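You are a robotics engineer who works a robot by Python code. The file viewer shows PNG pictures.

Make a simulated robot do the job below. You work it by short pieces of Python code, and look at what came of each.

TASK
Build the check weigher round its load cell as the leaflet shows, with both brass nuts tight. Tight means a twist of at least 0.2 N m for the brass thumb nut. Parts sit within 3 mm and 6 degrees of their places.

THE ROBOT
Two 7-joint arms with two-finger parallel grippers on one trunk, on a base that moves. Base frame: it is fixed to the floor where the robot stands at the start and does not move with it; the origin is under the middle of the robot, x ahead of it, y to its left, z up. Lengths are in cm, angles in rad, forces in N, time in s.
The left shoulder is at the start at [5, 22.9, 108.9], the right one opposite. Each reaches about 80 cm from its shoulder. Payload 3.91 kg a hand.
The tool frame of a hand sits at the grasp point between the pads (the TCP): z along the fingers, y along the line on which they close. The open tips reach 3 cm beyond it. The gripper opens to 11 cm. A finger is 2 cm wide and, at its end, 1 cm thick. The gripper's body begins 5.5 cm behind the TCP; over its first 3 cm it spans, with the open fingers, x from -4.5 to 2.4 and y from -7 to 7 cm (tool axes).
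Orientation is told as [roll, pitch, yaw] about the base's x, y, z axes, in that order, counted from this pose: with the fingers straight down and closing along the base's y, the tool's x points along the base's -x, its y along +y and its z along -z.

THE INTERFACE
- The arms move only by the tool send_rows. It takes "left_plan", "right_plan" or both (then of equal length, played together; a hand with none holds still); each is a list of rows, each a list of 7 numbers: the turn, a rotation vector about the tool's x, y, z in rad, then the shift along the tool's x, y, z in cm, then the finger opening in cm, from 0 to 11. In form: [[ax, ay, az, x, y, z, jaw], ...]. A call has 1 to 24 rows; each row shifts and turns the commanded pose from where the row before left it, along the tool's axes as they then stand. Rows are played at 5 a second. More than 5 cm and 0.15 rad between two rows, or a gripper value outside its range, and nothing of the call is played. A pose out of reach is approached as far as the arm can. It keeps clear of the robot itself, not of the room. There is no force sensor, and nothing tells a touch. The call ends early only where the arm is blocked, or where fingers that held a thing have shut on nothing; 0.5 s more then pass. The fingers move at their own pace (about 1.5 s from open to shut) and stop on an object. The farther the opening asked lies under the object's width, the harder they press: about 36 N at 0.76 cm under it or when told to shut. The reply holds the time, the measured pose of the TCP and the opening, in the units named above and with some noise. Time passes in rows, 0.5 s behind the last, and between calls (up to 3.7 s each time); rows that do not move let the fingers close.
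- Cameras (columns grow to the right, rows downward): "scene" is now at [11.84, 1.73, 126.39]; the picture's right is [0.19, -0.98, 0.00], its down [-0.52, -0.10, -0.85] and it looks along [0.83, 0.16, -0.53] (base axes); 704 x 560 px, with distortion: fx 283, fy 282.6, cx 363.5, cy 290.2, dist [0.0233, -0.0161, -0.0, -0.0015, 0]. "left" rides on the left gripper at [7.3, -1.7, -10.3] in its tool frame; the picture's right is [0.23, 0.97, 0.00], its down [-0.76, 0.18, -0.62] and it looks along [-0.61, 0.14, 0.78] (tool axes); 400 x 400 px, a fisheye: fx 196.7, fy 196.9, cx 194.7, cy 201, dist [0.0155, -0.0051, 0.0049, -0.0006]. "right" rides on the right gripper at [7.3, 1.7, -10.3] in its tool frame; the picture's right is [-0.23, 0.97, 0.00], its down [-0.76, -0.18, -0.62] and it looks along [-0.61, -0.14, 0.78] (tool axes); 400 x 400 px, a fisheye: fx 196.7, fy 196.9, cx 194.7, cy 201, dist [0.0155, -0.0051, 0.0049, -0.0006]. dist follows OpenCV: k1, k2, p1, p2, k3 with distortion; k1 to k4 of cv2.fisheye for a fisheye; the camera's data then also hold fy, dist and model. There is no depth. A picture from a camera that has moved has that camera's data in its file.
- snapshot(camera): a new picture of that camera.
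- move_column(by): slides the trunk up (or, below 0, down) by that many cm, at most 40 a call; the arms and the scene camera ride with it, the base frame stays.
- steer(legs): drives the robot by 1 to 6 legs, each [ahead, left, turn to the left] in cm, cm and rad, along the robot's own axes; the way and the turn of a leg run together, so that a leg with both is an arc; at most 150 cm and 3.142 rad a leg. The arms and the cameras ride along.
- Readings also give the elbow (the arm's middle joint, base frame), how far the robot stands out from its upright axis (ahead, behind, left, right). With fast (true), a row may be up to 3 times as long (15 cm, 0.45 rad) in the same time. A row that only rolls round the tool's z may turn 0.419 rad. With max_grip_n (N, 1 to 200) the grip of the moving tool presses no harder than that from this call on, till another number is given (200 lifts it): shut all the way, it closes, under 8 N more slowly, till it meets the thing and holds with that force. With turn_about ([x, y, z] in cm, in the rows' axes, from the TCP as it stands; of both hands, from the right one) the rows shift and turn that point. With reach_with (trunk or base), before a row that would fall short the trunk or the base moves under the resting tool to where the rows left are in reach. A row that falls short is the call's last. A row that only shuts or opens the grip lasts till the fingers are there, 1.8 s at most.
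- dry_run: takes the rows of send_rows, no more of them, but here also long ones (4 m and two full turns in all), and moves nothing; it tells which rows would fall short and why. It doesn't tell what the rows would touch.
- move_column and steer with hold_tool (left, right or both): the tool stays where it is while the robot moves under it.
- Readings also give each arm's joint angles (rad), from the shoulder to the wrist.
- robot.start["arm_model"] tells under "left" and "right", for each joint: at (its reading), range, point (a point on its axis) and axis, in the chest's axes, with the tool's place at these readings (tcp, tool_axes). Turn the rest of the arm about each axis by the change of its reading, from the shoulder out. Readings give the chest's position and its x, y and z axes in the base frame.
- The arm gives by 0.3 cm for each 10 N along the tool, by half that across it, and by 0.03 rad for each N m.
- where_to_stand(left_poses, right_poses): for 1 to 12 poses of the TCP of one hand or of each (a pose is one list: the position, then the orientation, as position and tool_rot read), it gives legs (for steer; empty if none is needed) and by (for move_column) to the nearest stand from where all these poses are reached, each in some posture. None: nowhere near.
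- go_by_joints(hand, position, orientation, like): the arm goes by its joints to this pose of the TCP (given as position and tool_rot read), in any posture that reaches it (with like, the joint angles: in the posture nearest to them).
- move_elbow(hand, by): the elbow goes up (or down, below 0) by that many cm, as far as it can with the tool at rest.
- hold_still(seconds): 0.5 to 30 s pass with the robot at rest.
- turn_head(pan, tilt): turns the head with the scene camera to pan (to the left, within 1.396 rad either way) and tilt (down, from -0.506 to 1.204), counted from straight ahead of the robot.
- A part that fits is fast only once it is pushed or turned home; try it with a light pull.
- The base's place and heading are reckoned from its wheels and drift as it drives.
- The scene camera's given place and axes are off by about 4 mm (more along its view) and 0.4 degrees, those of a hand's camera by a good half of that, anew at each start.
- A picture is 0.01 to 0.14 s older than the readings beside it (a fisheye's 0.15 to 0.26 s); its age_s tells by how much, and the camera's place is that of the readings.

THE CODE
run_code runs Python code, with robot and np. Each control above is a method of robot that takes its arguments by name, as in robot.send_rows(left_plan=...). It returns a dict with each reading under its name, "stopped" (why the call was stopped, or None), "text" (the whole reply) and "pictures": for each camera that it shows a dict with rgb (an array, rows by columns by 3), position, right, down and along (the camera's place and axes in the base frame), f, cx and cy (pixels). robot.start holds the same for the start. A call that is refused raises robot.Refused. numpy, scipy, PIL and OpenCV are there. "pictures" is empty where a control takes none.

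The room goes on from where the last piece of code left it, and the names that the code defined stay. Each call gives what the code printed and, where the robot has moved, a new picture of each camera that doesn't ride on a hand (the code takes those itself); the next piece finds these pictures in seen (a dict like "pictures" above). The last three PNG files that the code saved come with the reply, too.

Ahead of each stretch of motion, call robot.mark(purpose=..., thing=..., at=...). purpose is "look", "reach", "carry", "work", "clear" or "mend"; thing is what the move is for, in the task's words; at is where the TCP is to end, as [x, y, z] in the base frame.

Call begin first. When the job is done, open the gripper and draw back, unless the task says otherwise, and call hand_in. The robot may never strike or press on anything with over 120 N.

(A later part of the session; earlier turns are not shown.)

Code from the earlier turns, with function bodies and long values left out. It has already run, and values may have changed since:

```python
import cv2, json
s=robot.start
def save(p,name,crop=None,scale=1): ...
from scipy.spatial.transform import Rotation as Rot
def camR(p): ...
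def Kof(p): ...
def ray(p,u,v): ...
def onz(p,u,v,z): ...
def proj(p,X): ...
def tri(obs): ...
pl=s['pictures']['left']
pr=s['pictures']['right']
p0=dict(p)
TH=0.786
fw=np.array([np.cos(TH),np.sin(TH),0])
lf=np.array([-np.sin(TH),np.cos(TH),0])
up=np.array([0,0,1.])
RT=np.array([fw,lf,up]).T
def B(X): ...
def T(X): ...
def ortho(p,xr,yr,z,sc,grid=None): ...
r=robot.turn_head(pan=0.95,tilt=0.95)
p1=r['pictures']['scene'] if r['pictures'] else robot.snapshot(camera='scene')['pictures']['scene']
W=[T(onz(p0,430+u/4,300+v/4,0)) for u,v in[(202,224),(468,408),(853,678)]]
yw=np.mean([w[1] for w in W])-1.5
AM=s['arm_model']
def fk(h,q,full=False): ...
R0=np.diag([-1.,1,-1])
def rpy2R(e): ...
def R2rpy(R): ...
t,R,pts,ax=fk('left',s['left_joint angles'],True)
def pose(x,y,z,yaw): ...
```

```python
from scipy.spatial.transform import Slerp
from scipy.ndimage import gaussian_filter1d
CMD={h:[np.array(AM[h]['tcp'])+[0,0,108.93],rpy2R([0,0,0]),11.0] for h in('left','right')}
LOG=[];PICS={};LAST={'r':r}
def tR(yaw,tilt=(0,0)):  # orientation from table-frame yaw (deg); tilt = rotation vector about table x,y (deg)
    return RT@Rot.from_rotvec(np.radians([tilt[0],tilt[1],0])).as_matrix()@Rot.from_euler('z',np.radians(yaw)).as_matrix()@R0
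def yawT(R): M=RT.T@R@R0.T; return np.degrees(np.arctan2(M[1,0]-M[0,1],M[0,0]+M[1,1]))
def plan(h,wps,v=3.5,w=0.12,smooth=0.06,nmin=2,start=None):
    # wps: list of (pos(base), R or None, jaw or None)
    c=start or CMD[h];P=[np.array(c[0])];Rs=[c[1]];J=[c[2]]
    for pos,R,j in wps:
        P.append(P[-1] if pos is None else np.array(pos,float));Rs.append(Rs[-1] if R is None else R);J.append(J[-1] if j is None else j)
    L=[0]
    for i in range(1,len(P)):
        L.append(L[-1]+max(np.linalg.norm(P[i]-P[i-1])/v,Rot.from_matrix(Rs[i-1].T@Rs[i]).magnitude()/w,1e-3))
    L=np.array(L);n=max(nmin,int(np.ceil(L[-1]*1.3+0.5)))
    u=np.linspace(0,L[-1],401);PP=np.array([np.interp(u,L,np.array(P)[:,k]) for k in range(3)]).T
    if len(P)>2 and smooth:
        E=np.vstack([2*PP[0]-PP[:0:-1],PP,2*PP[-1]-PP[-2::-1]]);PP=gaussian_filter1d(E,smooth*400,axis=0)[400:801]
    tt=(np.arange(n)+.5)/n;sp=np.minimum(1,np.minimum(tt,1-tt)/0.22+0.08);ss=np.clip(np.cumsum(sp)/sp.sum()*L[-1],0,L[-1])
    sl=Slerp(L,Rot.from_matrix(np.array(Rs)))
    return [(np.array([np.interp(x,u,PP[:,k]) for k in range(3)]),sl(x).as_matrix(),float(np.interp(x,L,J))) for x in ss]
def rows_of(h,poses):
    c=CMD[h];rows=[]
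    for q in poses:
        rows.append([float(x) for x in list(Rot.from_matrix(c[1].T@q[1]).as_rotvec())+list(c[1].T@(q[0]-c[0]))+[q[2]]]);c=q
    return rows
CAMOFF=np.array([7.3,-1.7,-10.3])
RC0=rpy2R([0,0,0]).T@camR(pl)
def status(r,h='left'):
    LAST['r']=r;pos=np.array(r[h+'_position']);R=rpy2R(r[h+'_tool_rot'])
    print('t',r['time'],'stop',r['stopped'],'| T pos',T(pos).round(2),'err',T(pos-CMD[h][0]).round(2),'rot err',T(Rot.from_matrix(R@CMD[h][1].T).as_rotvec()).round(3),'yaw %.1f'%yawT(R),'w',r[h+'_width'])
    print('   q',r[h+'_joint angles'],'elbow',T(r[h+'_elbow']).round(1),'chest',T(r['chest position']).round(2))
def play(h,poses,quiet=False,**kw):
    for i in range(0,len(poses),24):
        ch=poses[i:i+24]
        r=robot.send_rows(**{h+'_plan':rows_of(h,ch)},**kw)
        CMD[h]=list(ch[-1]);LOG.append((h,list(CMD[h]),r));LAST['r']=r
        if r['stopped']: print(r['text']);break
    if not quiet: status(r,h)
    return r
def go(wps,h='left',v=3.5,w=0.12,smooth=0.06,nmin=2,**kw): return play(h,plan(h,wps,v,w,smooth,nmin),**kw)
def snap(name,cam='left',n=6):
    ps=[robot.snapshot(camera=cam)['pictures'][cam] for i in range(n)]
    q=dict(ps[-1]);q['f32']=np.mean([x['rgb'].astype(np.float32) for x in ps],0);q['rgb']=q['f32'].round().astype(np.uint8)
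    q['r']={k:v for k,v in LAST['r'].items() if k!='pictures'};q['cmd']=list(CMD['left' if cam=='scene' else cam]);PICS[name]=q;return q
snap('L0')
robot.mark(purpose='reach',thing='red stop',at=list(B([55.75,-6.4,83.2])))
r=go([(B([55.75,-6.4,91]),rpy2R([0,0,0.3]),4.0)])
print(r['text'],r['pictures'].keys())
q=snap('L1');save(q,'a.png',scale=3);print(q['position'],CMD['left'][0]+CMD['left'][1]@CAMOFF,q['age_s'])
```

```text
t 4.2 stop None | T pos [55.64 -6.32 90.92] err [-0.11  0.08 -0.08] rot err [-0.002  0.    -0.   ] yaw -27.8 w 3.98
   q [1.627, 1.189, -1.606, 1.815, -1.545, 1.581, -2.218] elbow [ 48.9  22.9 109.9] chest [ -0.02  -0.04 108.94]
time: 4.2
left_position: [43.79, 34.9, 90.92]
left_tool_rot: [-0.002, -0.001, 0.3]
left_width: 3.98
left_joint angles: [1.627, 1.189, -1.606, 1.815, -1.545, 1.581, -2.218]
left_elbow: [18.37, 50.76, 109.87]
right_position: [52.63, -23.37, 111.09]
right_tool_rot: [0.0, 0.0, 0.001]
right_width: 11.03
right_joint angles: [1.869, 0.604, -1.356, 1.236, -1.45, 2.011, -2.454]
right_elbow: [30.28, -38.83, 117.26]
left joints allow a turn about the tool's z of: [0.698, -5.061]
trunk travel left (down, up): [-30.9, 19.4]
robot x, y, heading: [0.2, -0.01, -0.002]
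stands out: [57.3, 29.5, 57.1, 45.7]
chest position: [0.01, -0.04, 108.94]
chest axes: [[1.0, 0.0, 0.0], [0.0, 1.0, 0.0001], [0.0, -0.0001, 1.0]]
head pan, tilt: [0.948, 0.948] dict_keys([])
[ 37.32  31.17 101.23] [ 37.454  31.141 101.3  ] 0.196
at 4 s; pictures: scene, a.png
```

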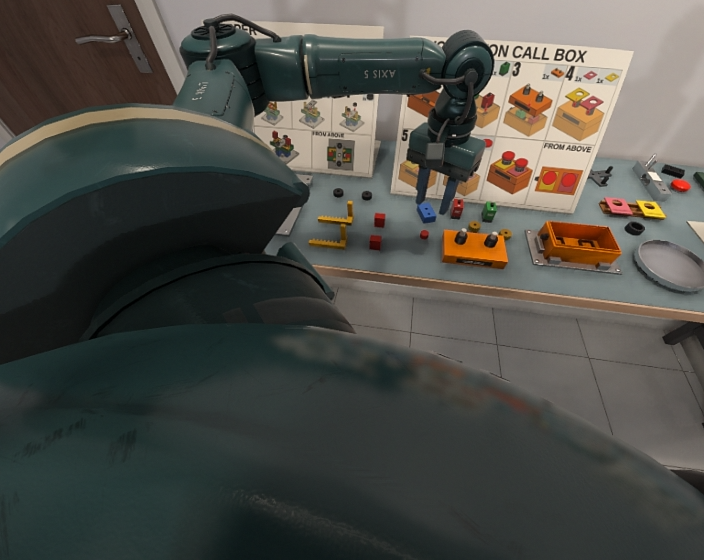

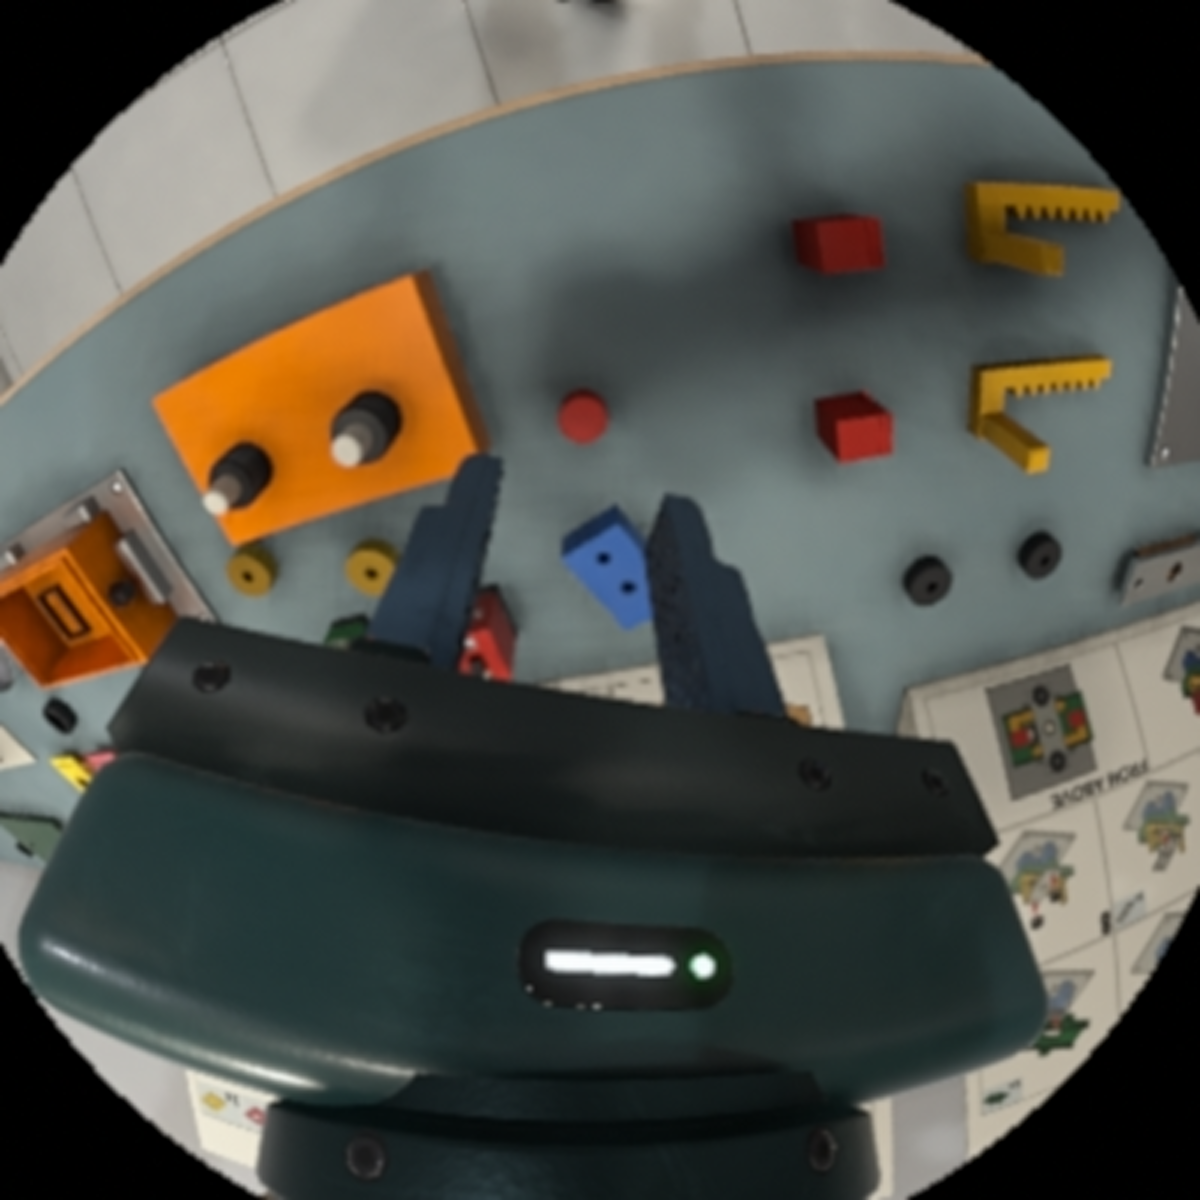

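```python
def zoom(p,c,half,sc,curves=(),pts=(),gain=1.0,gamma=1.0,ticks=10):
    hx,hy=(half,half) if np.isscalar(half) else half
    u0,v0=c[0]-hx,c[1]-hy
    src=p.get('f32',p['rgb']).astype(np.float32)
    M=np.float32([[1/sc,0,u0],[0,1/sc,v0]])
    im=cv2.warpAffine(src,M,(int(2*hx*sc),int(2*hy*sc)),flags=cv2.INTER_CUBIC|cv2.WARP_INVERSE_MAP)
    im=(np.clip(im*gain/255,0,1)**gamma*255).astype(np.uint8).copy()
    for u in range(int(np.ceil(u0/ticks))*ticks,int(u0+2*hx),ticks):
        x=int((u-u0)*sc);cv2.line(im,(x,0),(x,8),(255,255,0),1);cv2.putText(im,str(u),(x+2,20),0,0.4,(255,255,0),1)
    for v in range(int(np.ceil(v0/ticks))*ticks,int(v0+2*hy),ticks):
        y=int((v-v0)*sc);cv2.line(im,(0,y),(8,y),(255,255,0),1);cv2.putText(im,str(v),(10,y+4),0,0.4,(255,255,0),1)
    cols=[(0,255,0),(0,255,255),(255,0,255),(255,255,0)]
    for i,cu in enumerate(curves):
        col=cols[0]
        if isinstance(cu,tuple): cu,k=cu;col=cols[k]
        uv=(proj(p,cu)-[u0,v0])*sc;cv2.polylines(im,[np.round(uv*16).astype(np.int32)],False,col,1,cv2.LINE_AA,4)
    for uv in pts:
        x=np.round((np.array(uv)-[u0,v0])*sc).astype(int);cv2.circle(im,tuple(int(a) for a in x),2,(255,0,255),-1)
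    return im
def circ(c,r,R=None,a0=0,a1=360,n=48):
    a=np.radians(np.linspace(a0,a1,n));R=RT if R is None else R
    return np.array(c)+(np.c_[np.cos(a),np.sin(a),0*a]*r)@R.T
def blob(p,c,half,fn):
    u0,v0=int(round(c[0]))-half,int(round(c[1]))-half
    im=p.get('f32',p['rgb']).astype(float)[v0:v0+2*half+1,u0:u0+2*half+1];w=fn(im)
    lo=np.median(np.r_[w[0],w[-1],w[:,0],w[:,-1]]);w=np.clip((w-lo)/(w.max()-lo)-0.25,0,0.5)
    V,U=np.mgrid[v0:v0+2*half+1,u0:u0+2*half+1];return np.array([(U*w).sum(),(V*w).sum()])/w.sum(),np.sqrt(w.sum()*2/np.pi)
red=lambda im: im[...,0]-im[...,1]; dark=lambda im:-im.sum(-1); bright=lambda im: im.sum(-1)
S1=snap('S1','scene');L0=PICS['L0'];L1=PICS['L1']
a=blob(L0,(291,162),8,red);b=blob(L1,(194,139),13,red);c=blob(S1,(424,234),8,red);print(a,b,c)
for obs in ([(L0,*a[0]),(L1,*b[0])],[(S1,*c[0]),(L1,*b[0])]):
    X,e=tri(obs);print(T(X),e)
save(np.hstack([zoom(L1,(198,168),(35,50),9),zoom(L0,(295,176),(17.5,25),18)]),'a.png')
save(zoom(S1,(640,215),(64,80),8),'b.png')
save(zoom(L1,(20,270),(25,30),16),'c.png')
```

```text
(array([290.971, 162.654]), np.float64(3.872371674672606)) (array([193.894, 139.034]), np.float64(8.108882076959096)) (array([424.06, 233.44]), np.float64(3.885446789462507))
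[55.74  -6.488 80.754] [array([ 0., -0.]), array([-0.1,  0.1])]
[55.463 -6.357 81.513] [array([0.2, 0. ]), array([ 0.4, -0.1])]
at 4 s; pictures: a.png, b.png, c.png
```

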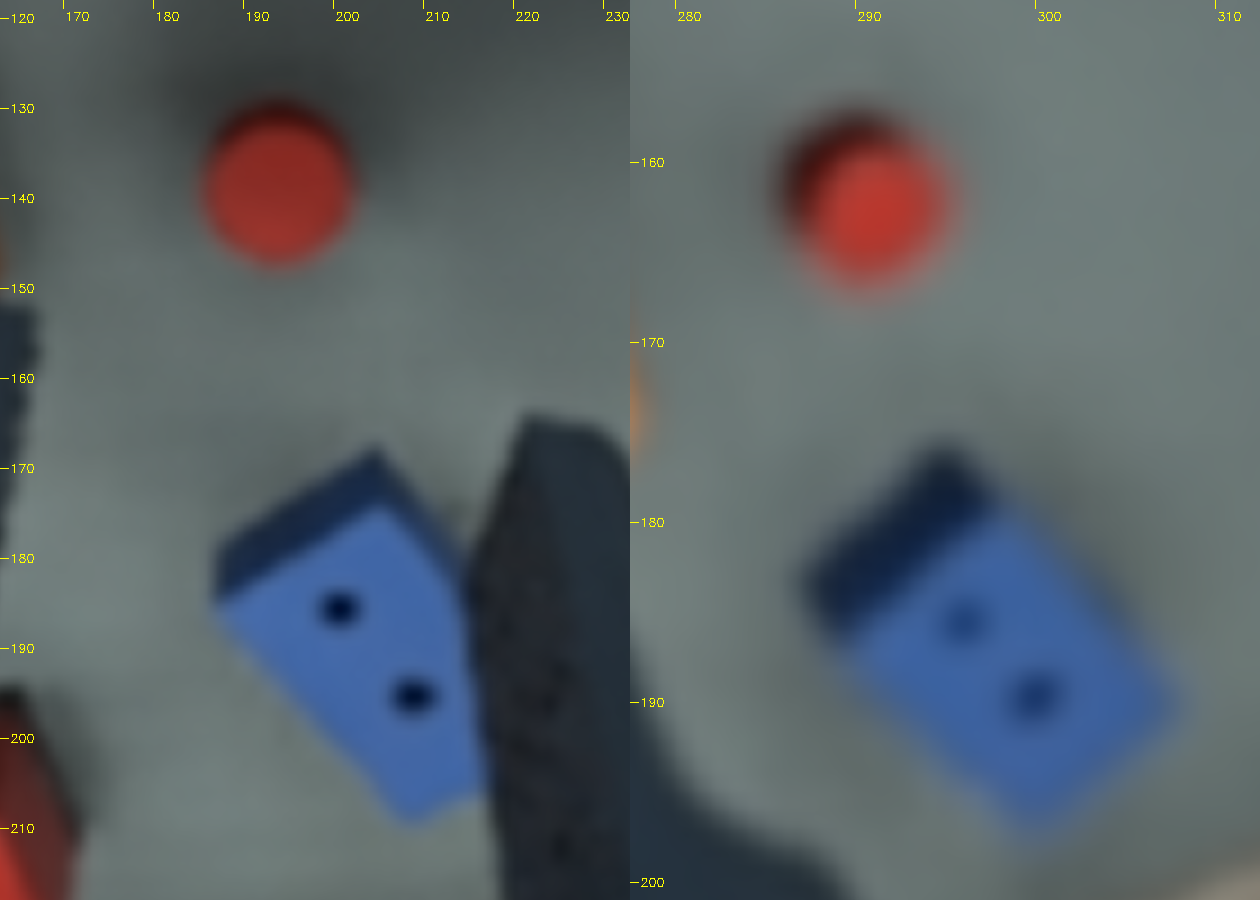

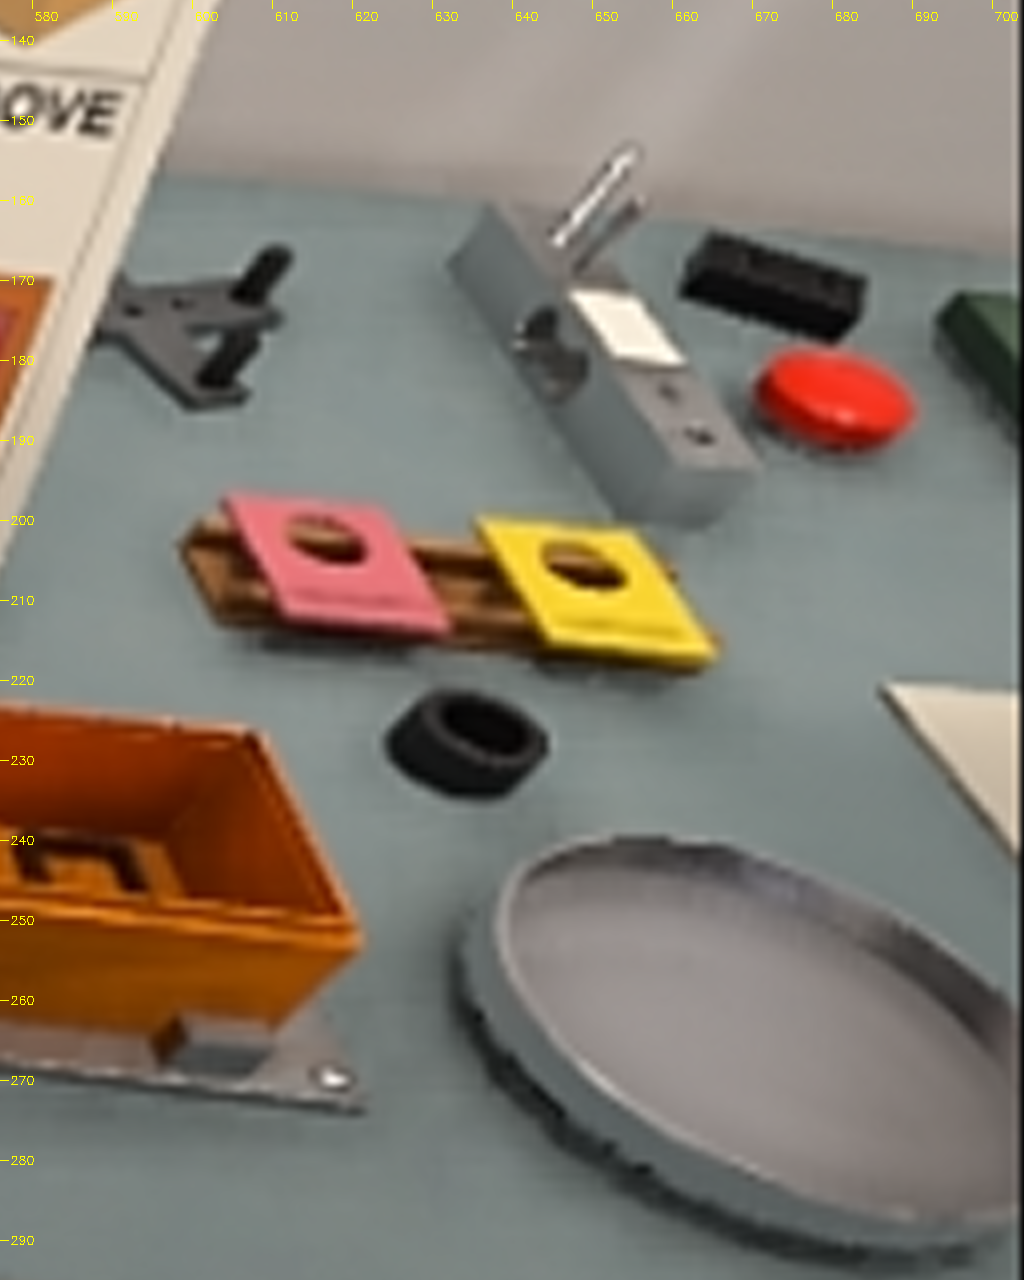

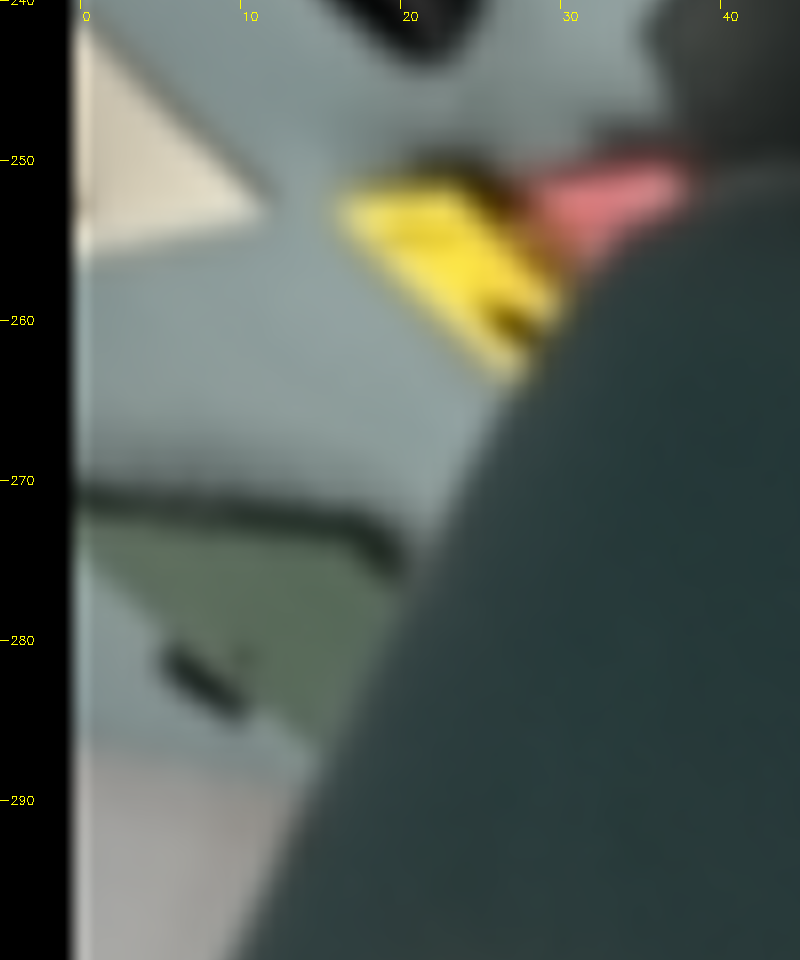

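```python
for n,(a,b) in dict(bot=((295,175.2),(204.7,167.4)),top=((298.1,179.3),(205.3,174)),h1=(blob(L0,(296,185.5),2,dark)[0],blob(L1,(201,185.5),4,dark)[0]),h2=(blob(L0,(300,190),2,dark)[0],blob(L1,(209,195),4,dark)[0]),bot2=((286.7,183.1),(187,179.2))).items():
    X,e=tri([(L0,*a),(L1,*b)]);print(n,T(X),e)
def toolcam(p):  # the picture with nominal camera in tool frame
    q=dict(p);q['position']=CAMOFF.copy();q['right'],q['down'],q['along']=RC0.T;return q
def fingers(w,hx=1.0):
    cs=[]
    for sg in(1,-1):
        cs.append(np.array([[hx,sg*w/2,-3],[hx,sg*w/2,3],[-hx,sg*w/2,3],[-hx,sg*w/2,-3]]))
        cs.append(np.array([[hx,sg*w/2,3],[hx,sg*(w/2+1),3],[hx,sg*(w/2+1),0]]))
    return cs
save(zoom(toolcam(L1),(195,190),(75,55),9,fingers(4.0),gain=1.6),'a.png')
save(np.hstack([zoom(toolcam(L0),(95,175),(40,45),8,fingers(11.0),gain=1.6),zoom(toolcam(L0),(280,205),(40,45),8,fingers(11.0),gain=1.6)]),'b.png')
```

```text
bot [59.988 -6.254 79.86 ] [array([ 0., -0.]), array([-0.1,  0.1])]
top [59.925 -6.246 81.606] [array([ 0. , -0.1]), array([-0.1,  0.2])]
h1 [61.326 -7.122 81.612] [array([0., 0.]), array([-0., -0.])]
h2 [63.008 -6.486 81.619] [array([0., 0.]), array([-0.,  0.])]
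bot2 [60.895 -8.756 80.082] [array([-0. ,  0.2]), array([ 0.1, -0.4])]
at 4 s; pictures: a.png, b.png
```

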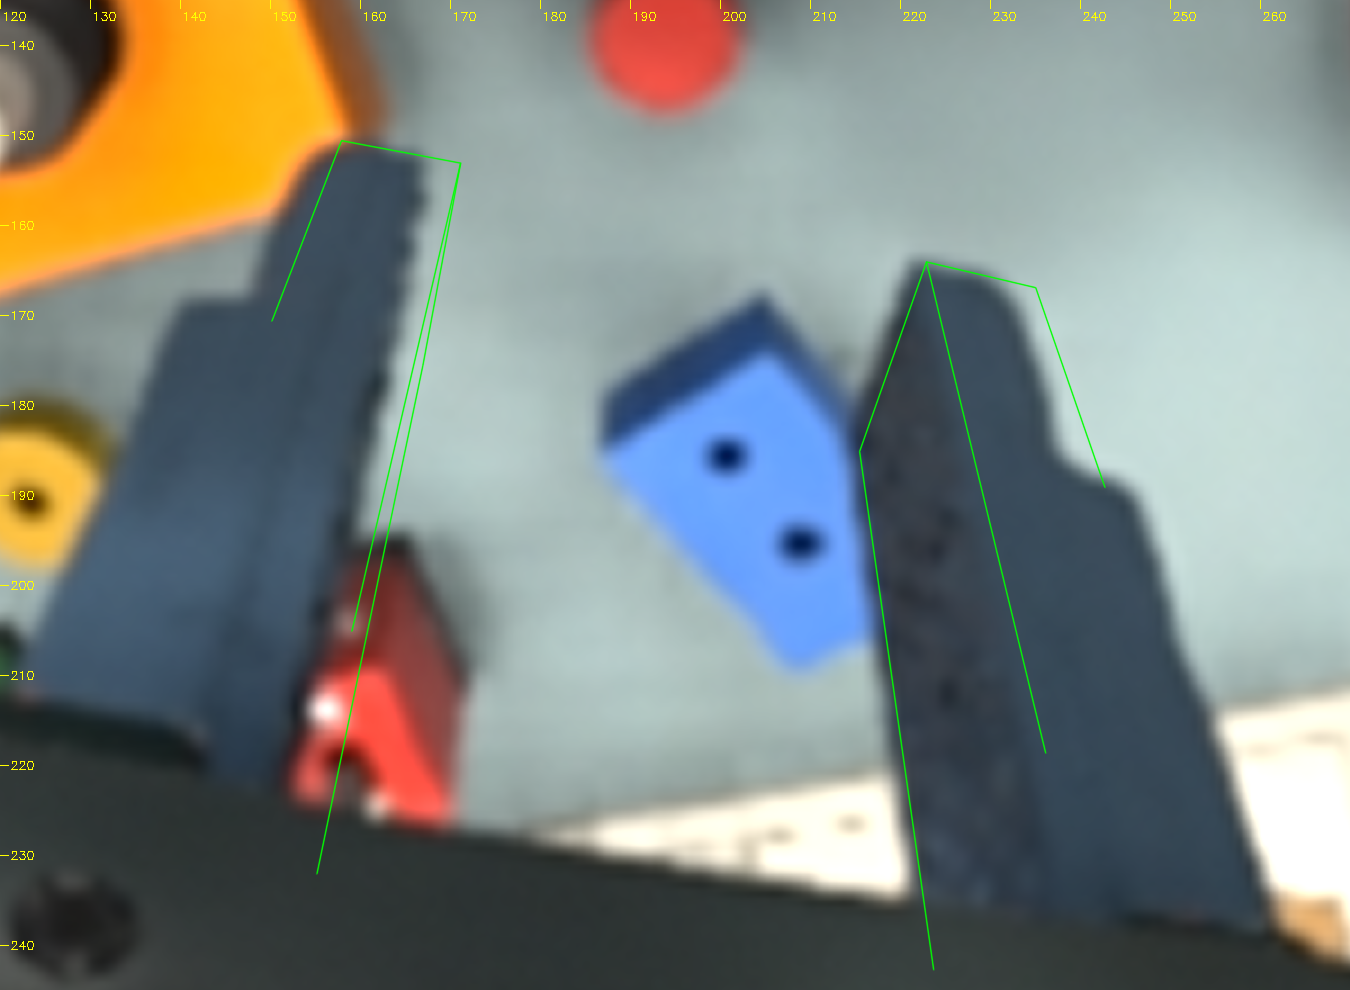

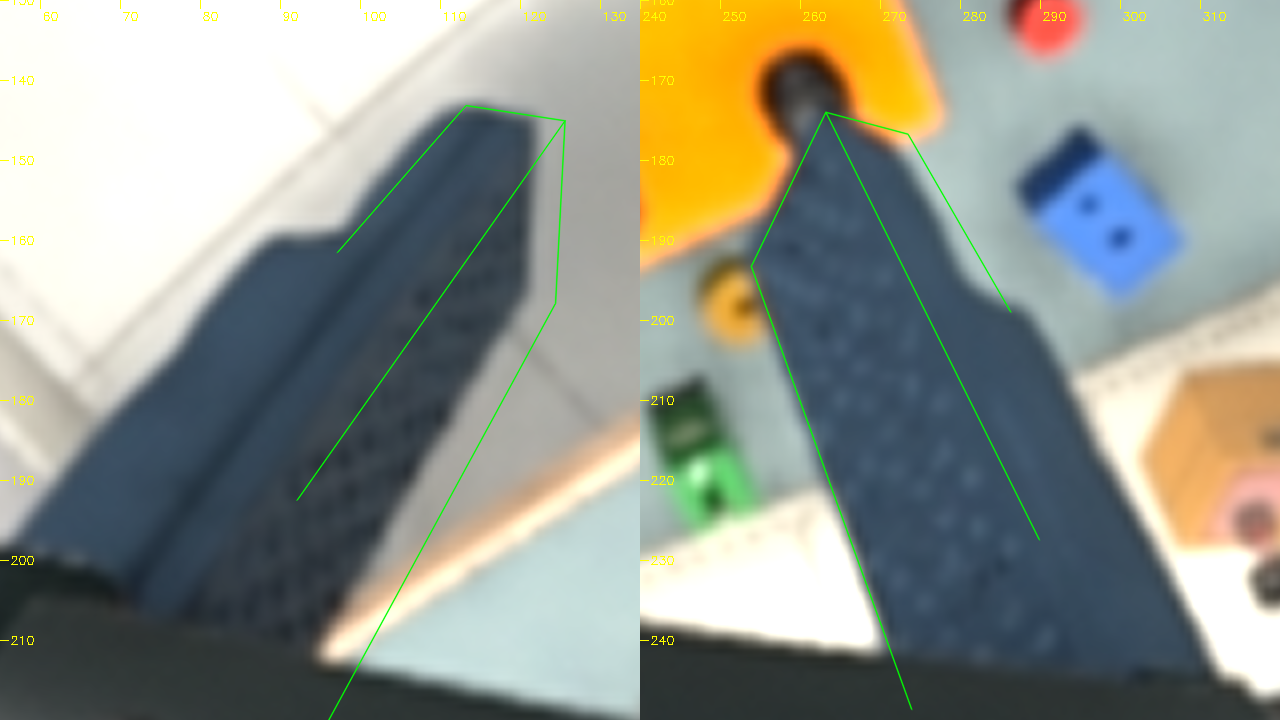

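```python
np.set_printoptions(precision=4)
for h,q in(('left',pl),('right',pr)):
    Rt=np.array(AM[h]['tool_axes']).T;t=np.array(AM[h]['tcp'])+s['chest position']
    print(h,'model',Rt.T@(q['position']-t),'\n',(Rt.T@camR(q)).T)
    Rt=rpy2R(s[h+'_tool_rot']);t=np.array(s[h+'_position'])
    print(h,'read',Rt.T@(q['position']-t),'\n',(Rt.T@camR(q)).T)
r=L1['r'];Rt=rpy2R(r['left_tool_rot']);print(Rt.T@(L1['position']-r['left_position']),'\n',(Rt.T@camR(L1)).T)
t,R=fk('left',r['left_joint angles']);print(t+r['chest position'],R2rpy(R))
print(L0['position'],pl['position'])
q=snap('R1','right');print(q['position'],pr['position'])
np.set_printoptions(precision=3)
```

```text
left model [  7.3273  -1.618  -10.2038] 
 [[ 0.2276  0.9737 -0.0004]
 [-0.7623  0.178  -0.6222]
 [-0.6058  0.142   0.7828]]
left read [  7.3132  -1.6652 -10.129 ] 
 [[ 0.2272  0.9739  0.0003]
 [-0.7627  0.1782 -0.6217]
 [-0.6055  0.141   0.7832]]
right model [  7.3369   1.7721 -10.3518] 
 [[-0.2269  0.974  -0.002 ]
 [-0.761  -0.1787 -0.6237]
 [-0.6078 -0.14    0.7817]]
right read [  7.4381   1.8574 -10.4   ] 
 [[-0.2279  0.9738 -0.0023]
 [-0.7606 -0.1796 -0.6239]
 [-0.6079 -0.1404  0.7815]]
[  7.273  -1.672 -10.314] 
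 [[ 0.2242  0.9745  0.001 ]
 [-0.7643  0.1765 -0.6203]
 [-0.6047  0.1382  0.7843]]
[43.8934 34.898  91.0154] [-0.0017  0.0003  0.2977]
[ 32.18  11.66 114.56] [ 32.18  11.66 114.56]
[ 45.19 -21.53 121.49] [ 45.19 -21.51 121.49]
at 4 s; pictures: none, as the robot has not moved
```

```python
print('lid',T(tri([(L0,263.5,145),(L1,138,91)])[0]),T(onz(L1,143,90,80)),T(onz(L1,163,149,80)))
def orth(M): u,_,vt=np.linalg.svd(M);return u@vt
RC0=orth(RC0)
CAMOFF=np.array([7.3,-1.52,-10.3])   # camera relative to the grasp centre as the camera sees it
def tool_of(p):
    R=orth(camR(p))@RC0.T;return np.array(p['position'])-R@CAMOFF,R
for n in('L0','L1'):
    G,R=tool_of(PICS[n]);print(n,T(G),T(G-PICS[n]['cmd'][0]))
RED=B([55.74,-6.49,80.8])
G,R=tool_of(L1)
tgt=CMD['left'][0]+(np.r_[RED[:2],83.17]-G)
r=go([(tgt+[0,0,3],None,2.8),(tgt,None,2.8)],v=2.0)
L2=snap('L2');G,R=tool_of(L2);print('G',T(G))
c=proj(L2,RED)[0];b=blob(L2,c,17,red);print(c,b)
save(zoom(L2,(195,185),(60,50),10,[circ(RED,0.85),circ(RED-[0,0,.8],0.85)],gain=1.3),'a.png')
save(zoom(snap('S2','scene'),(430,225),40,12),'b.png')
```

```text
lid [ 48.958 -10.476  81.128] [ 49.015 -10.19   80.   ] [ 56.227 -10.358  80.   ]
L0 [ 37.225 -18.62  104.26 ] [-0.113 -0.085 -0.1  ]
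L1 [55.547 -6.51  90.913] [-0.203 -0.11  -0.087]
t 5.8 stop None | T pos [55.97 -6.26 84.01] err [0.03 0.12 0.75] rot err [ 0.003 -0.004  0.005] yaw -27.6 w 2.73
   q [1.487, 1.171, -1.655, 1.785, -1.641, 1.422, -2.217] elbow [ 49.2  22.6 107.7] chest [ -0.04   0.08 108.91]
G [55.795 -6.4   84.1  ]
[190.826 166.925] (array([201.74 , 162.822]), np.float64(10.000656007003931))
at 6 s; pictures: scene, a.png, b.png
```

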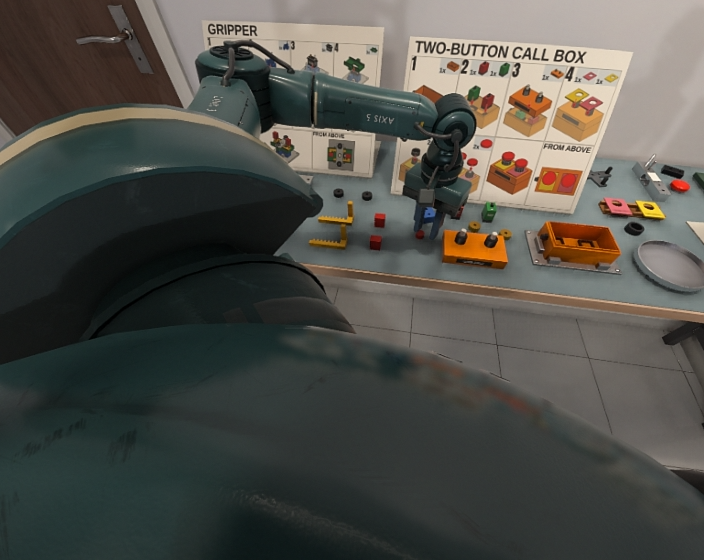

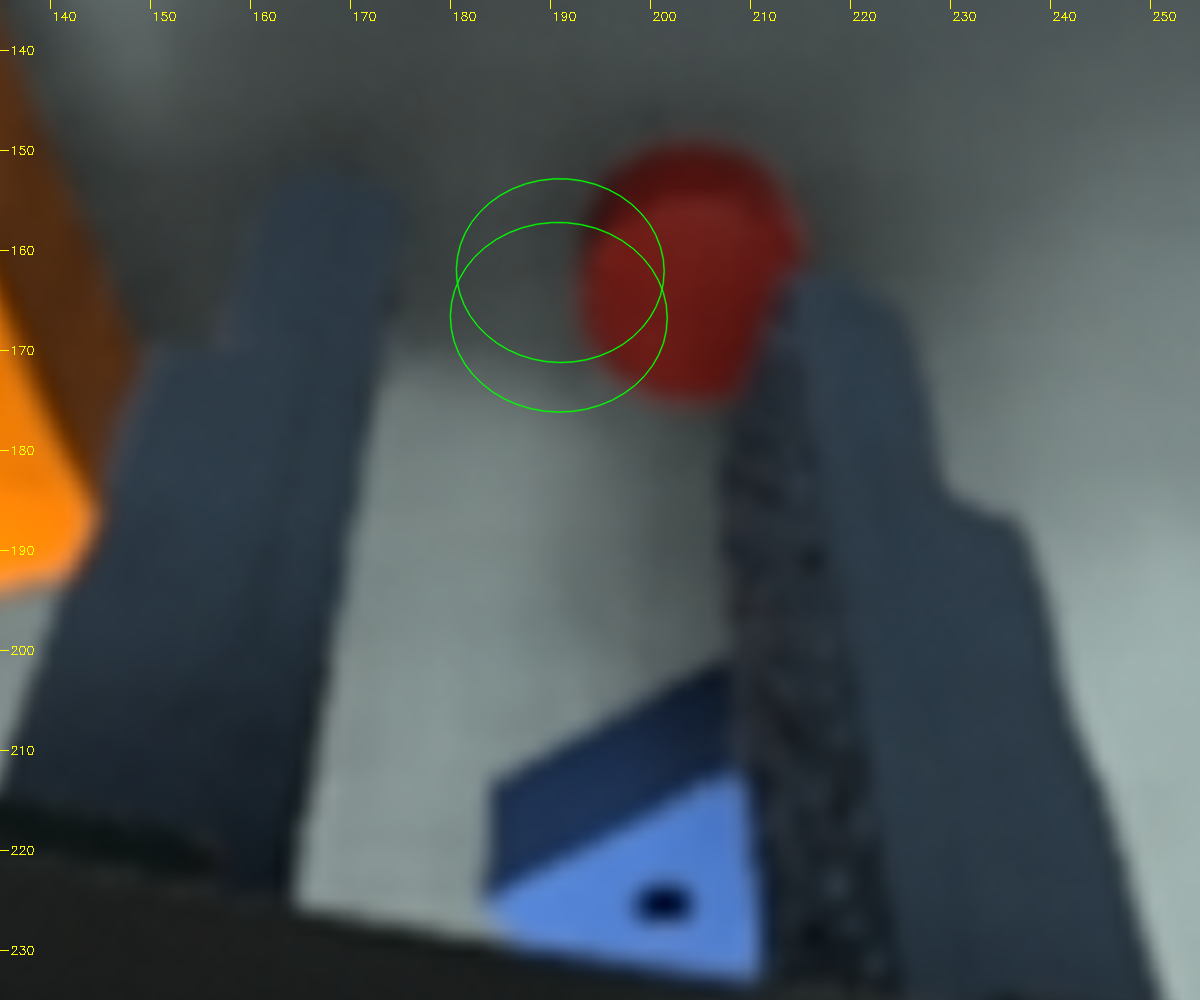

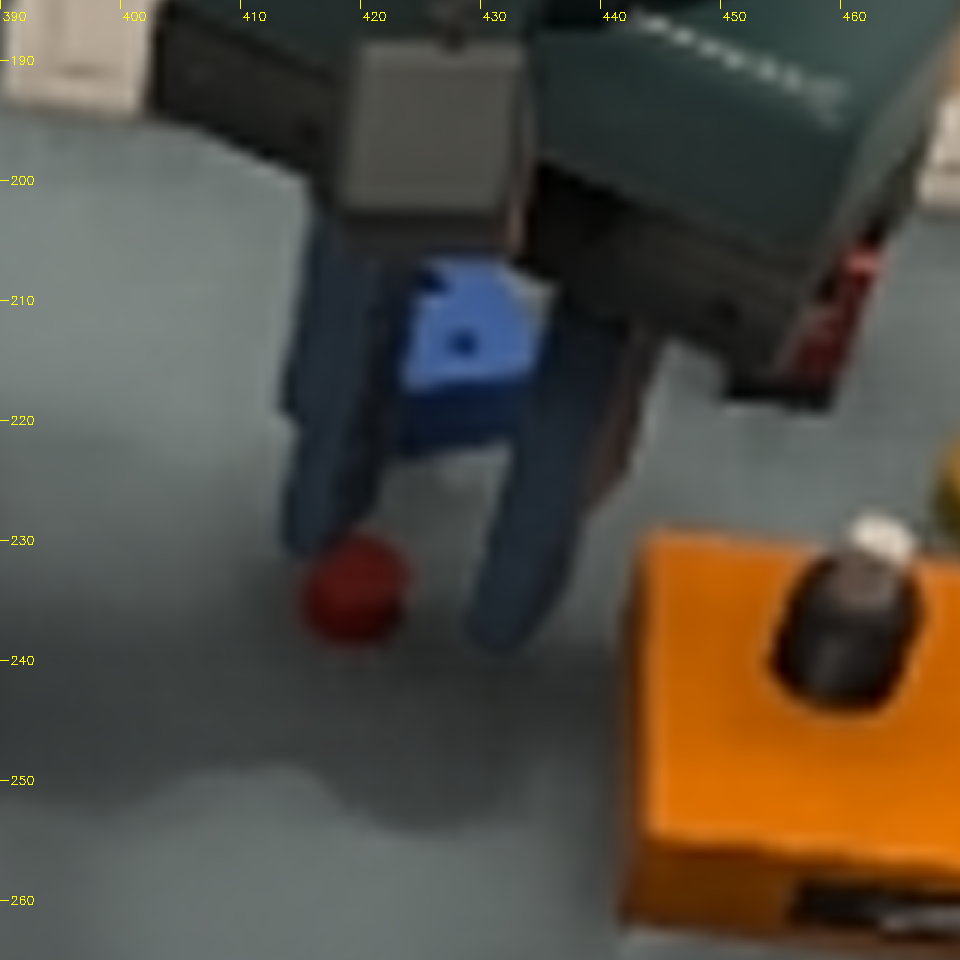

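```python
S2=PICS['S2']
save(np.vstack([zoom(S1,(450,235),(80,40),7),zoom(S2,(450,235),(80,40),7)]),'b.png')
X,e=tri([(L1,*blob(L1,(201,185.5),4,dark)[0]),(L2,*blob(L2,(201,225),4,dark)[0]),(L0,*blob(L0,(296,185.5),2,dark)[0])]);print(T(X),e)
RED=onz(L2,204.2,165,80.9);print(T(RED))
robot.mark(purpose='mend',thing='red stop',at=list(np.r_[RED[:2],84.8]))
off=B([0.19,0.1,0.09])
c0=CMD['left'][0]
r=go([(np.r_[c0[:2],84.7],None,None),(np.r_[RED[:2],84.8]+off,None,3.4)],v=1.0)
L3=snap('L3');G,R=tool_of(L3);print('G',T(G))
c=proj(L3,RED)[0];b=blob(L3,c,15,red);print(c,b)
save(zoom(L3,(195,185),(60,50),10,[circ(RED,0.9),circ(RED-[0,0,.9],0.9)],gain=1.5),'a.png')
```

```text
[61.398 -7.084 81.573] [array([0.4, 0.2]), array([-0.9, -0.5]), array([0.2, 0.1])]
[55.782 -5.428 80.9  ]
t 7.0 stop None | T pos [56.03 -5.25 84.99] err [0.06 0.08 0.1 ] rot err [ 0.003 -0.001  0.003] yaw -27.7 w 3.35
   q [1.499, 1.211, -1.642, 1.817, -1.63, 1.443, -2.229] elbow [ 48.8  23.5 107.6] chest [  0.08   0.1  108.95]
G [55.71  -5.508 84.76 ]
[193.374 164.574] (array([192.369, 161.354]), np.float64(11.096853312049543))
at 7 s; pictures: scene, b.png, a.png
```

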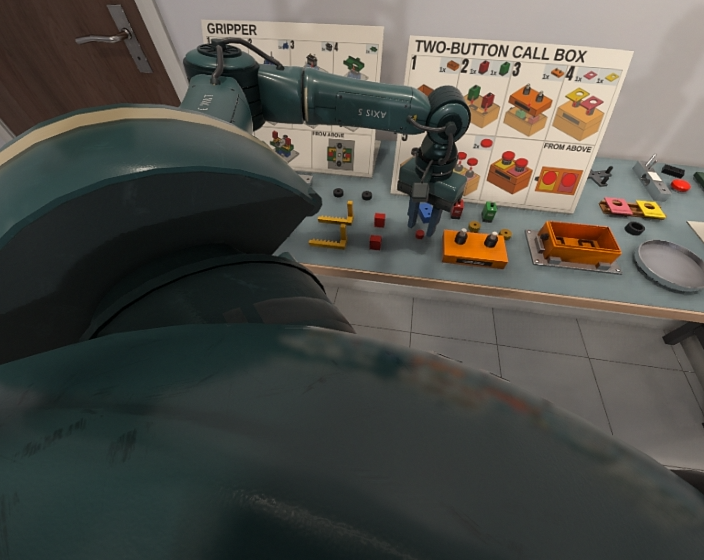

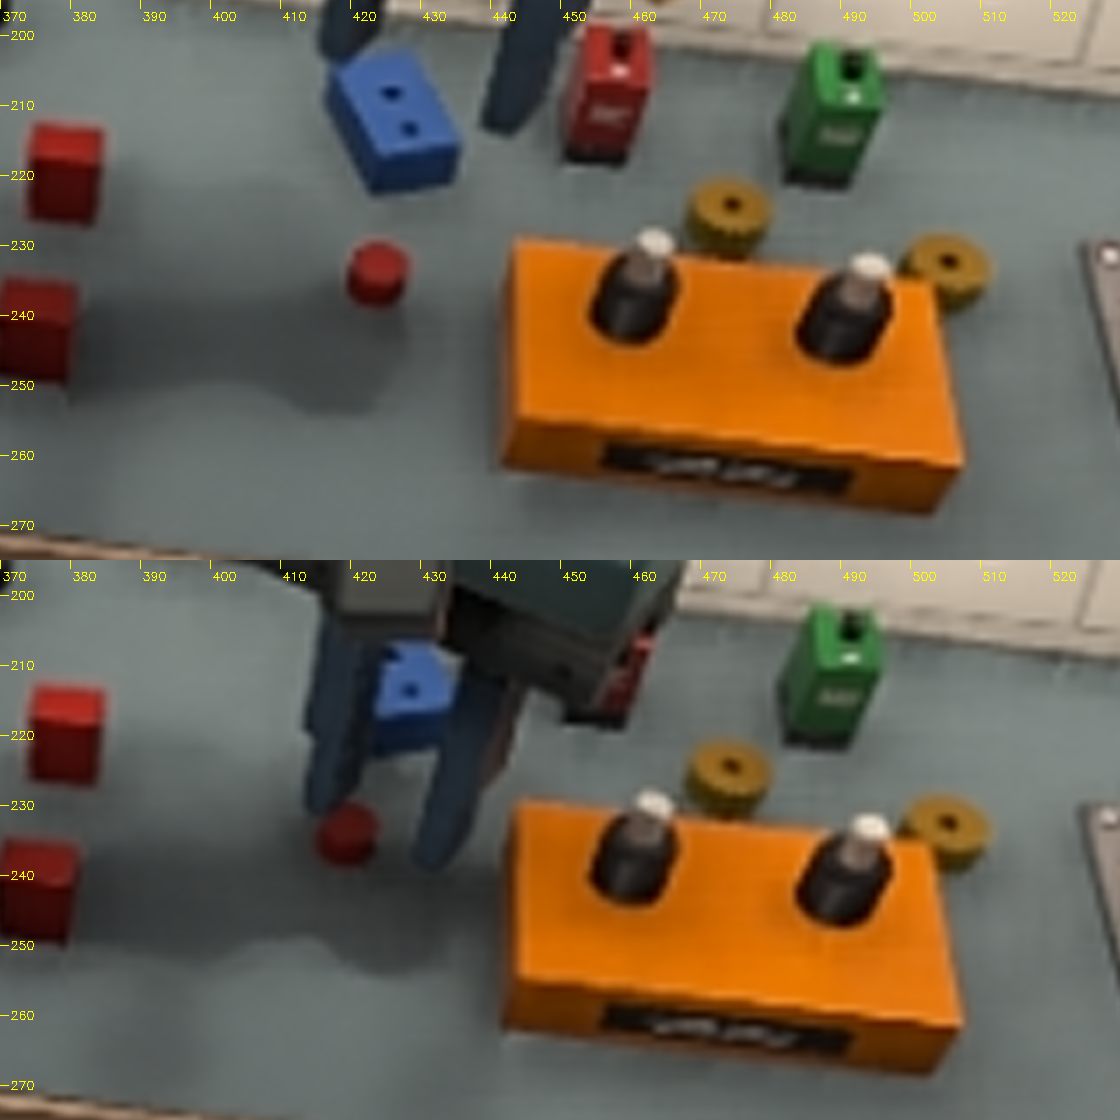

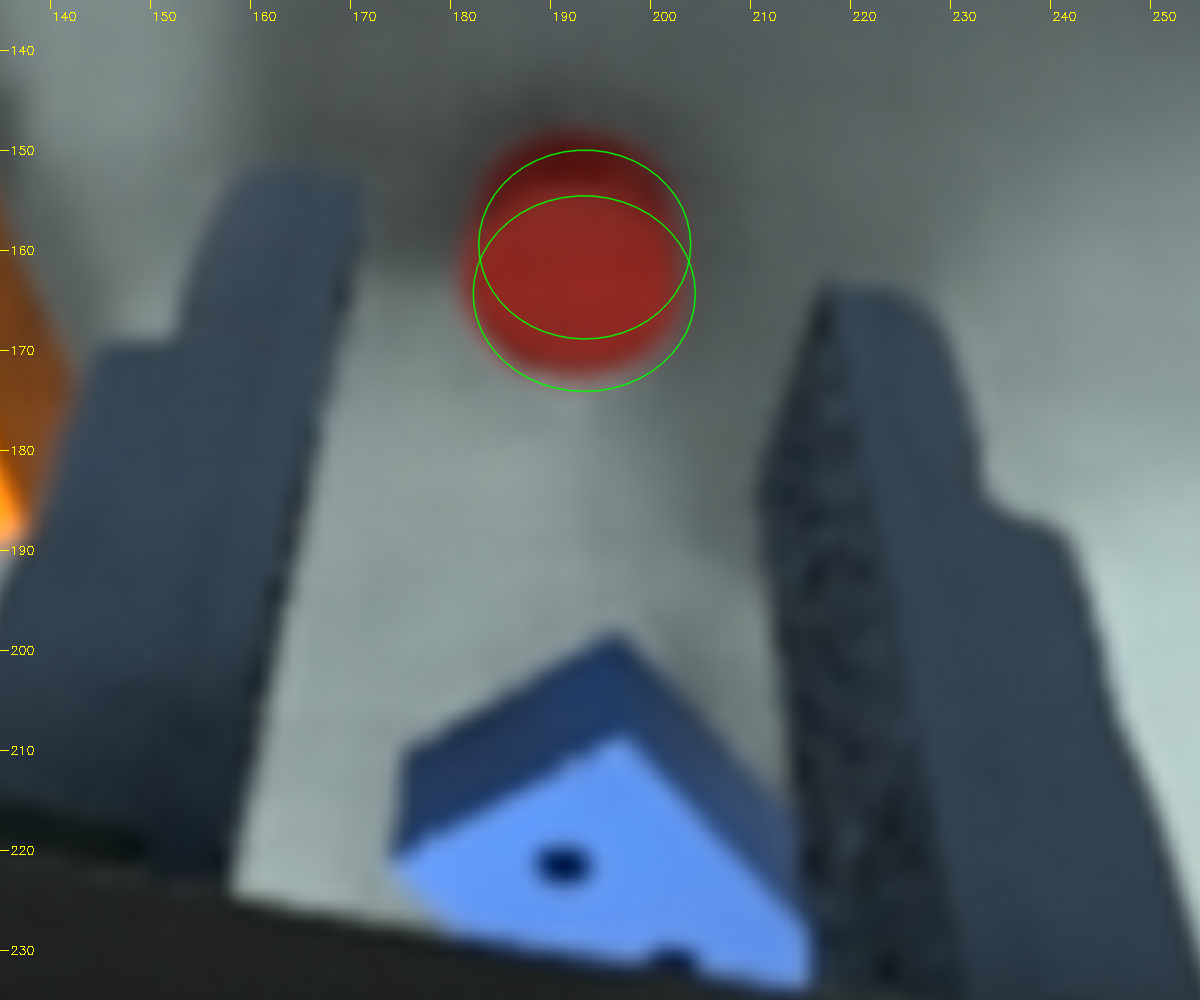

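```python
def withpose(p,G,R):
    q=dict(p);q['position']=G+R@CAMOFF;q['right'],q['down'],q['along']=(R@RC0).T;return q
def variants(p):
    r=p['r'];t,R=fk('left',r['left_joint angles'])
    return dict(given=p,cmd=withpose(p,p['cmd'][0],p['cmd'][1]),read=withpose(p,np.array(r['left_position']),rpy2R(r['left_tool_rot'])),fk=withpose(p,t+[0,0,108.93],R))
hs={'L0':blob(L0,(296,185.5),2,dark)[0],'L1':blob(L1,(201,185.5),4,dark)[0],'L2':blob(L2,(201,225),4,dark)[0],'L3':blob(L3,(191,221.5),5,dark)[0]}
for k in('given','cmd','read','fk'):
    print(k,[T(onz(variants(PICS[n])[k],*uv,81.6))[:2].round(2) for n,uv in hs.items()])
for n in hs: print(PICS[n]['r']['chest position'],PICS[n]['r']['robot x, y, heading'],PICS[n]['r']['chest axes'])
print(S1['position'],S2['position'],seen['scene']['position'],S1['along'],S2['along'],seen['scene']['along'])
```

```text
given [array([61.33, -7.12]), array([61.34, -7.13]), array([61.46, -7.02]), array([61.26, -7.07])]
cmd [array([61.53, -7.01]), array([61.64, -6.97]), array([60.74, -6.83]), array([61.64, -6.93])]
read [array([61.67, -6.91]), array([61.48, -6.9 ]), array([61.55, -6.83]), array([61.8 , -6.86])]
fk [array([61.43, -6.92]), array([61.61, -6.96]), array([61.59, -6.96]), array([61.62, -6.91])]
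[0.01, -0.03, 108.93] [0.2, -0.01, -0.002] [[1.0, 0.0, 0.0], [0.0, 1.0, 0.0], [0.0, 0.0, 1.0]]
[0.01, -0.04, 108.94] [0.2, -0.01, -0.002] [[1.0, 0.0, 0.0], [0.0, 1.0, 0.0001], [0.0, -0.0001, 1.0]]
[-0.09, 0.03, 108.91] [0.2, -0.01, -0.002] [[1.0, 0.0001, 0.0013], [-0.0001, 1.0, 0.0009], [-0.0013, -0.0009, 1.0]]
[-0.01, 0.13, 108.95] [0.2, -0.01, -0.002] [[1.0, 0.0, 0.0], [0.0, 1.0, 0.0], [0.0, 0.0, 1.0]]
[  7.22   5.96 123.11] [  7.09   5.89 123.16] [  7.22   5.97 123.11] [ 0.34   0.474 -0.812] [ 0.341  0.475 -0.811] [ 0.34   0.474 -0.812]
at 7 s; pictures: none, as the robot has not moved
```

```python
from scipy.optimize import least_squares
from scipy.ndimage import map_coordinates
GIVOFF=np.array([7.37,-1.7,-10.22]);RCG=RC0.copy()
def posesrc(p):
    r=p['r'];t,R=fk('left',r['left_joint angles']);Rc=orth(np.array(r['chest axes']).T)
    Rg=orth(camR(p))@RCG.T
    return dict(cmd=(p['cmd'][0],p['cmd'][1]),fk=(Rc@t+p.get('chest',r['chest position']),Rc@orth(R)),given=(p['position']-Rg@GIVOFF,Rg),read=(np.array(r['left_position']),rpy2R(r['left_tool_rot'])))
def bestpose(p,W=None):
    W=W or dict(cmd=2,fk=2,given=1,read=1);S=posesrc(p);w=np.array([W[k] for k in S],float);w/=w.sum()
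    return sum(a*S[k][0] for a,k in zip(w,S)),Rot.from_matrix(np.array([S[k][1] for k in S])).mean(w).as_matrix()
def best(p,W=None):
    G,R=bestpose(p,W);q=withpose(p,G,R);q['G']=G;q['R']=R;return q
def find_edges(p,curves,rng=2.5):
    im=p['f32'];out=[]
    for cu in curves:
        uv=proj(p,cu);tg=np.gradient(uv,axis=0);tg/=np.linalg.norm(tg,axis=1)[:,None]+1e-9;n=np.c_[-tg[:,1],tg[:,0]]
        ss=np.arange(-rng-.5,rng+.51,0.1);Q=uv[:,None]+ss[None,:,None]*n[:,None]
        if 'spl' not in p:
            from scipy.ndimage import spline_filter
            p['spl']=[spline_filter(im[...,k],3) for k in range(3)]
        pr=np.stack([map_coordinates(p['spl'][k],[Q[...,1],Q[...,0]],order=3,prefilter=False) for k in range(3)],-1)
        g=np.linalg.norm(pr[:,10:]-pr[:,:-10],axis=-1);sm=ss[5:-5];i=g.argmax(1);gm=g.max(1)
        w=((i>0)&(i<len(sm)-1))*np.clip(gm/12,0,1)*(gm>2.5)
        out.append((uv+sm[i][:,None]*n,n,w))
    return [np.concatenate(x) for x in zip(*out)]
def fitmodel(pics,model,x0,free=None,rngs=(3,2,1.5,1.2),show=True):
    x=np.array(x0,float);free=list(range(len(x))) if free is None else list(free)
    for rng in rngs:
        xr=x.copy();E=[find_edges(p,model(x,p,xr),rng) for p in pics]
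        def res(y):
            z=x.copy();z[free]=y
            return np.concatenate([((proj(p,np.concatenate(model(z,p,xr)))-e)*n).sum(1)*w for p,(e,n,w) in zip(pics,E)])
        o=least_squares(res,x[free],loss='soft_l1',f_scale=0.25,x_scale='jac');x[free]=o.x
    if show: print('fit',x.round(3),'rms %.2f'%np.sqrt(np.mean(o.fun**2)))
    return x
def cylmodel(x,p,xr):  # table frame x,y,ztop,r,h
    c=B(x[:3]);d=T(p['position'])-xr[:3];a=np.degrees(np.arctan2(d[1],d[0]))
    return [circ(c,x[3],a0=a+80,a1=a+280,n=30),circ(c,x[3],a0=a-50,a1=a+50,n=12),circ(c-[0,0,x[4]],x[3],a0=a-70,a1=a+70,n=18)]
for n in PICS: PICS[n]['chest']=np.array([0,0,108.93])
b3=best(L3)
x=fitmodel([best(L0),best(L1)],cylmodel,[55.95,-6.35,80.9,.9,.9])
x=fitmodel([b3],cylmodel,[55.95,-5.35,81,.9,1.0],free=[0,1,3,4])
print(T(b3['G']))
save(zoom(b3,(195,165),25,16,cylmodel(x,b3,x),gain=1.5),'b.png')
RED=B(x[:3])
robot.mark(purpose='reach',thing='red stop',at=list(np.r_[RED[:2],83.25]))
r=go([(np.r_[RED[:2],83.25],None,None)],v=1.0)
L4=snap('L4');L4['chest']=np.array([0,0,108.93]);b4=best(L4)
x=fitmodel([b4],cylmodel,x,free=[0,1,3,4]);print(T(b4['G']))
save(zoom(b4,(195,175),40,12,cylmodel(x,b4,x),gain=1.5),'a.png')
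```

```text
fit [56.006 -6.35  80.787  0.882 -0.015] rms 0.21
fit [55.901 -5.302 81.     0.872  1.031] rms 0.15
[55.94  -5.317 84.911]
t 8.0 stop None | T pos [55.84 -5.23 83.26] err [-0.06  0.07  0.01] rot err [ 0.002 -0.001  0.003] yaw -27.7 w 3.35
   q [1.466, 1.204, -1.655, 1.808, -1.651, 1.407, -2.225] elbow [ 48.8  23.3 107.3] chest [  0.08   0.1  108.95]
fit [55.896 -5.269 81.     0.87   0.997] rms 0.23
[55.866 -5.239 83.236]
at 8 s; pictures: scene, b.png, a.png
```

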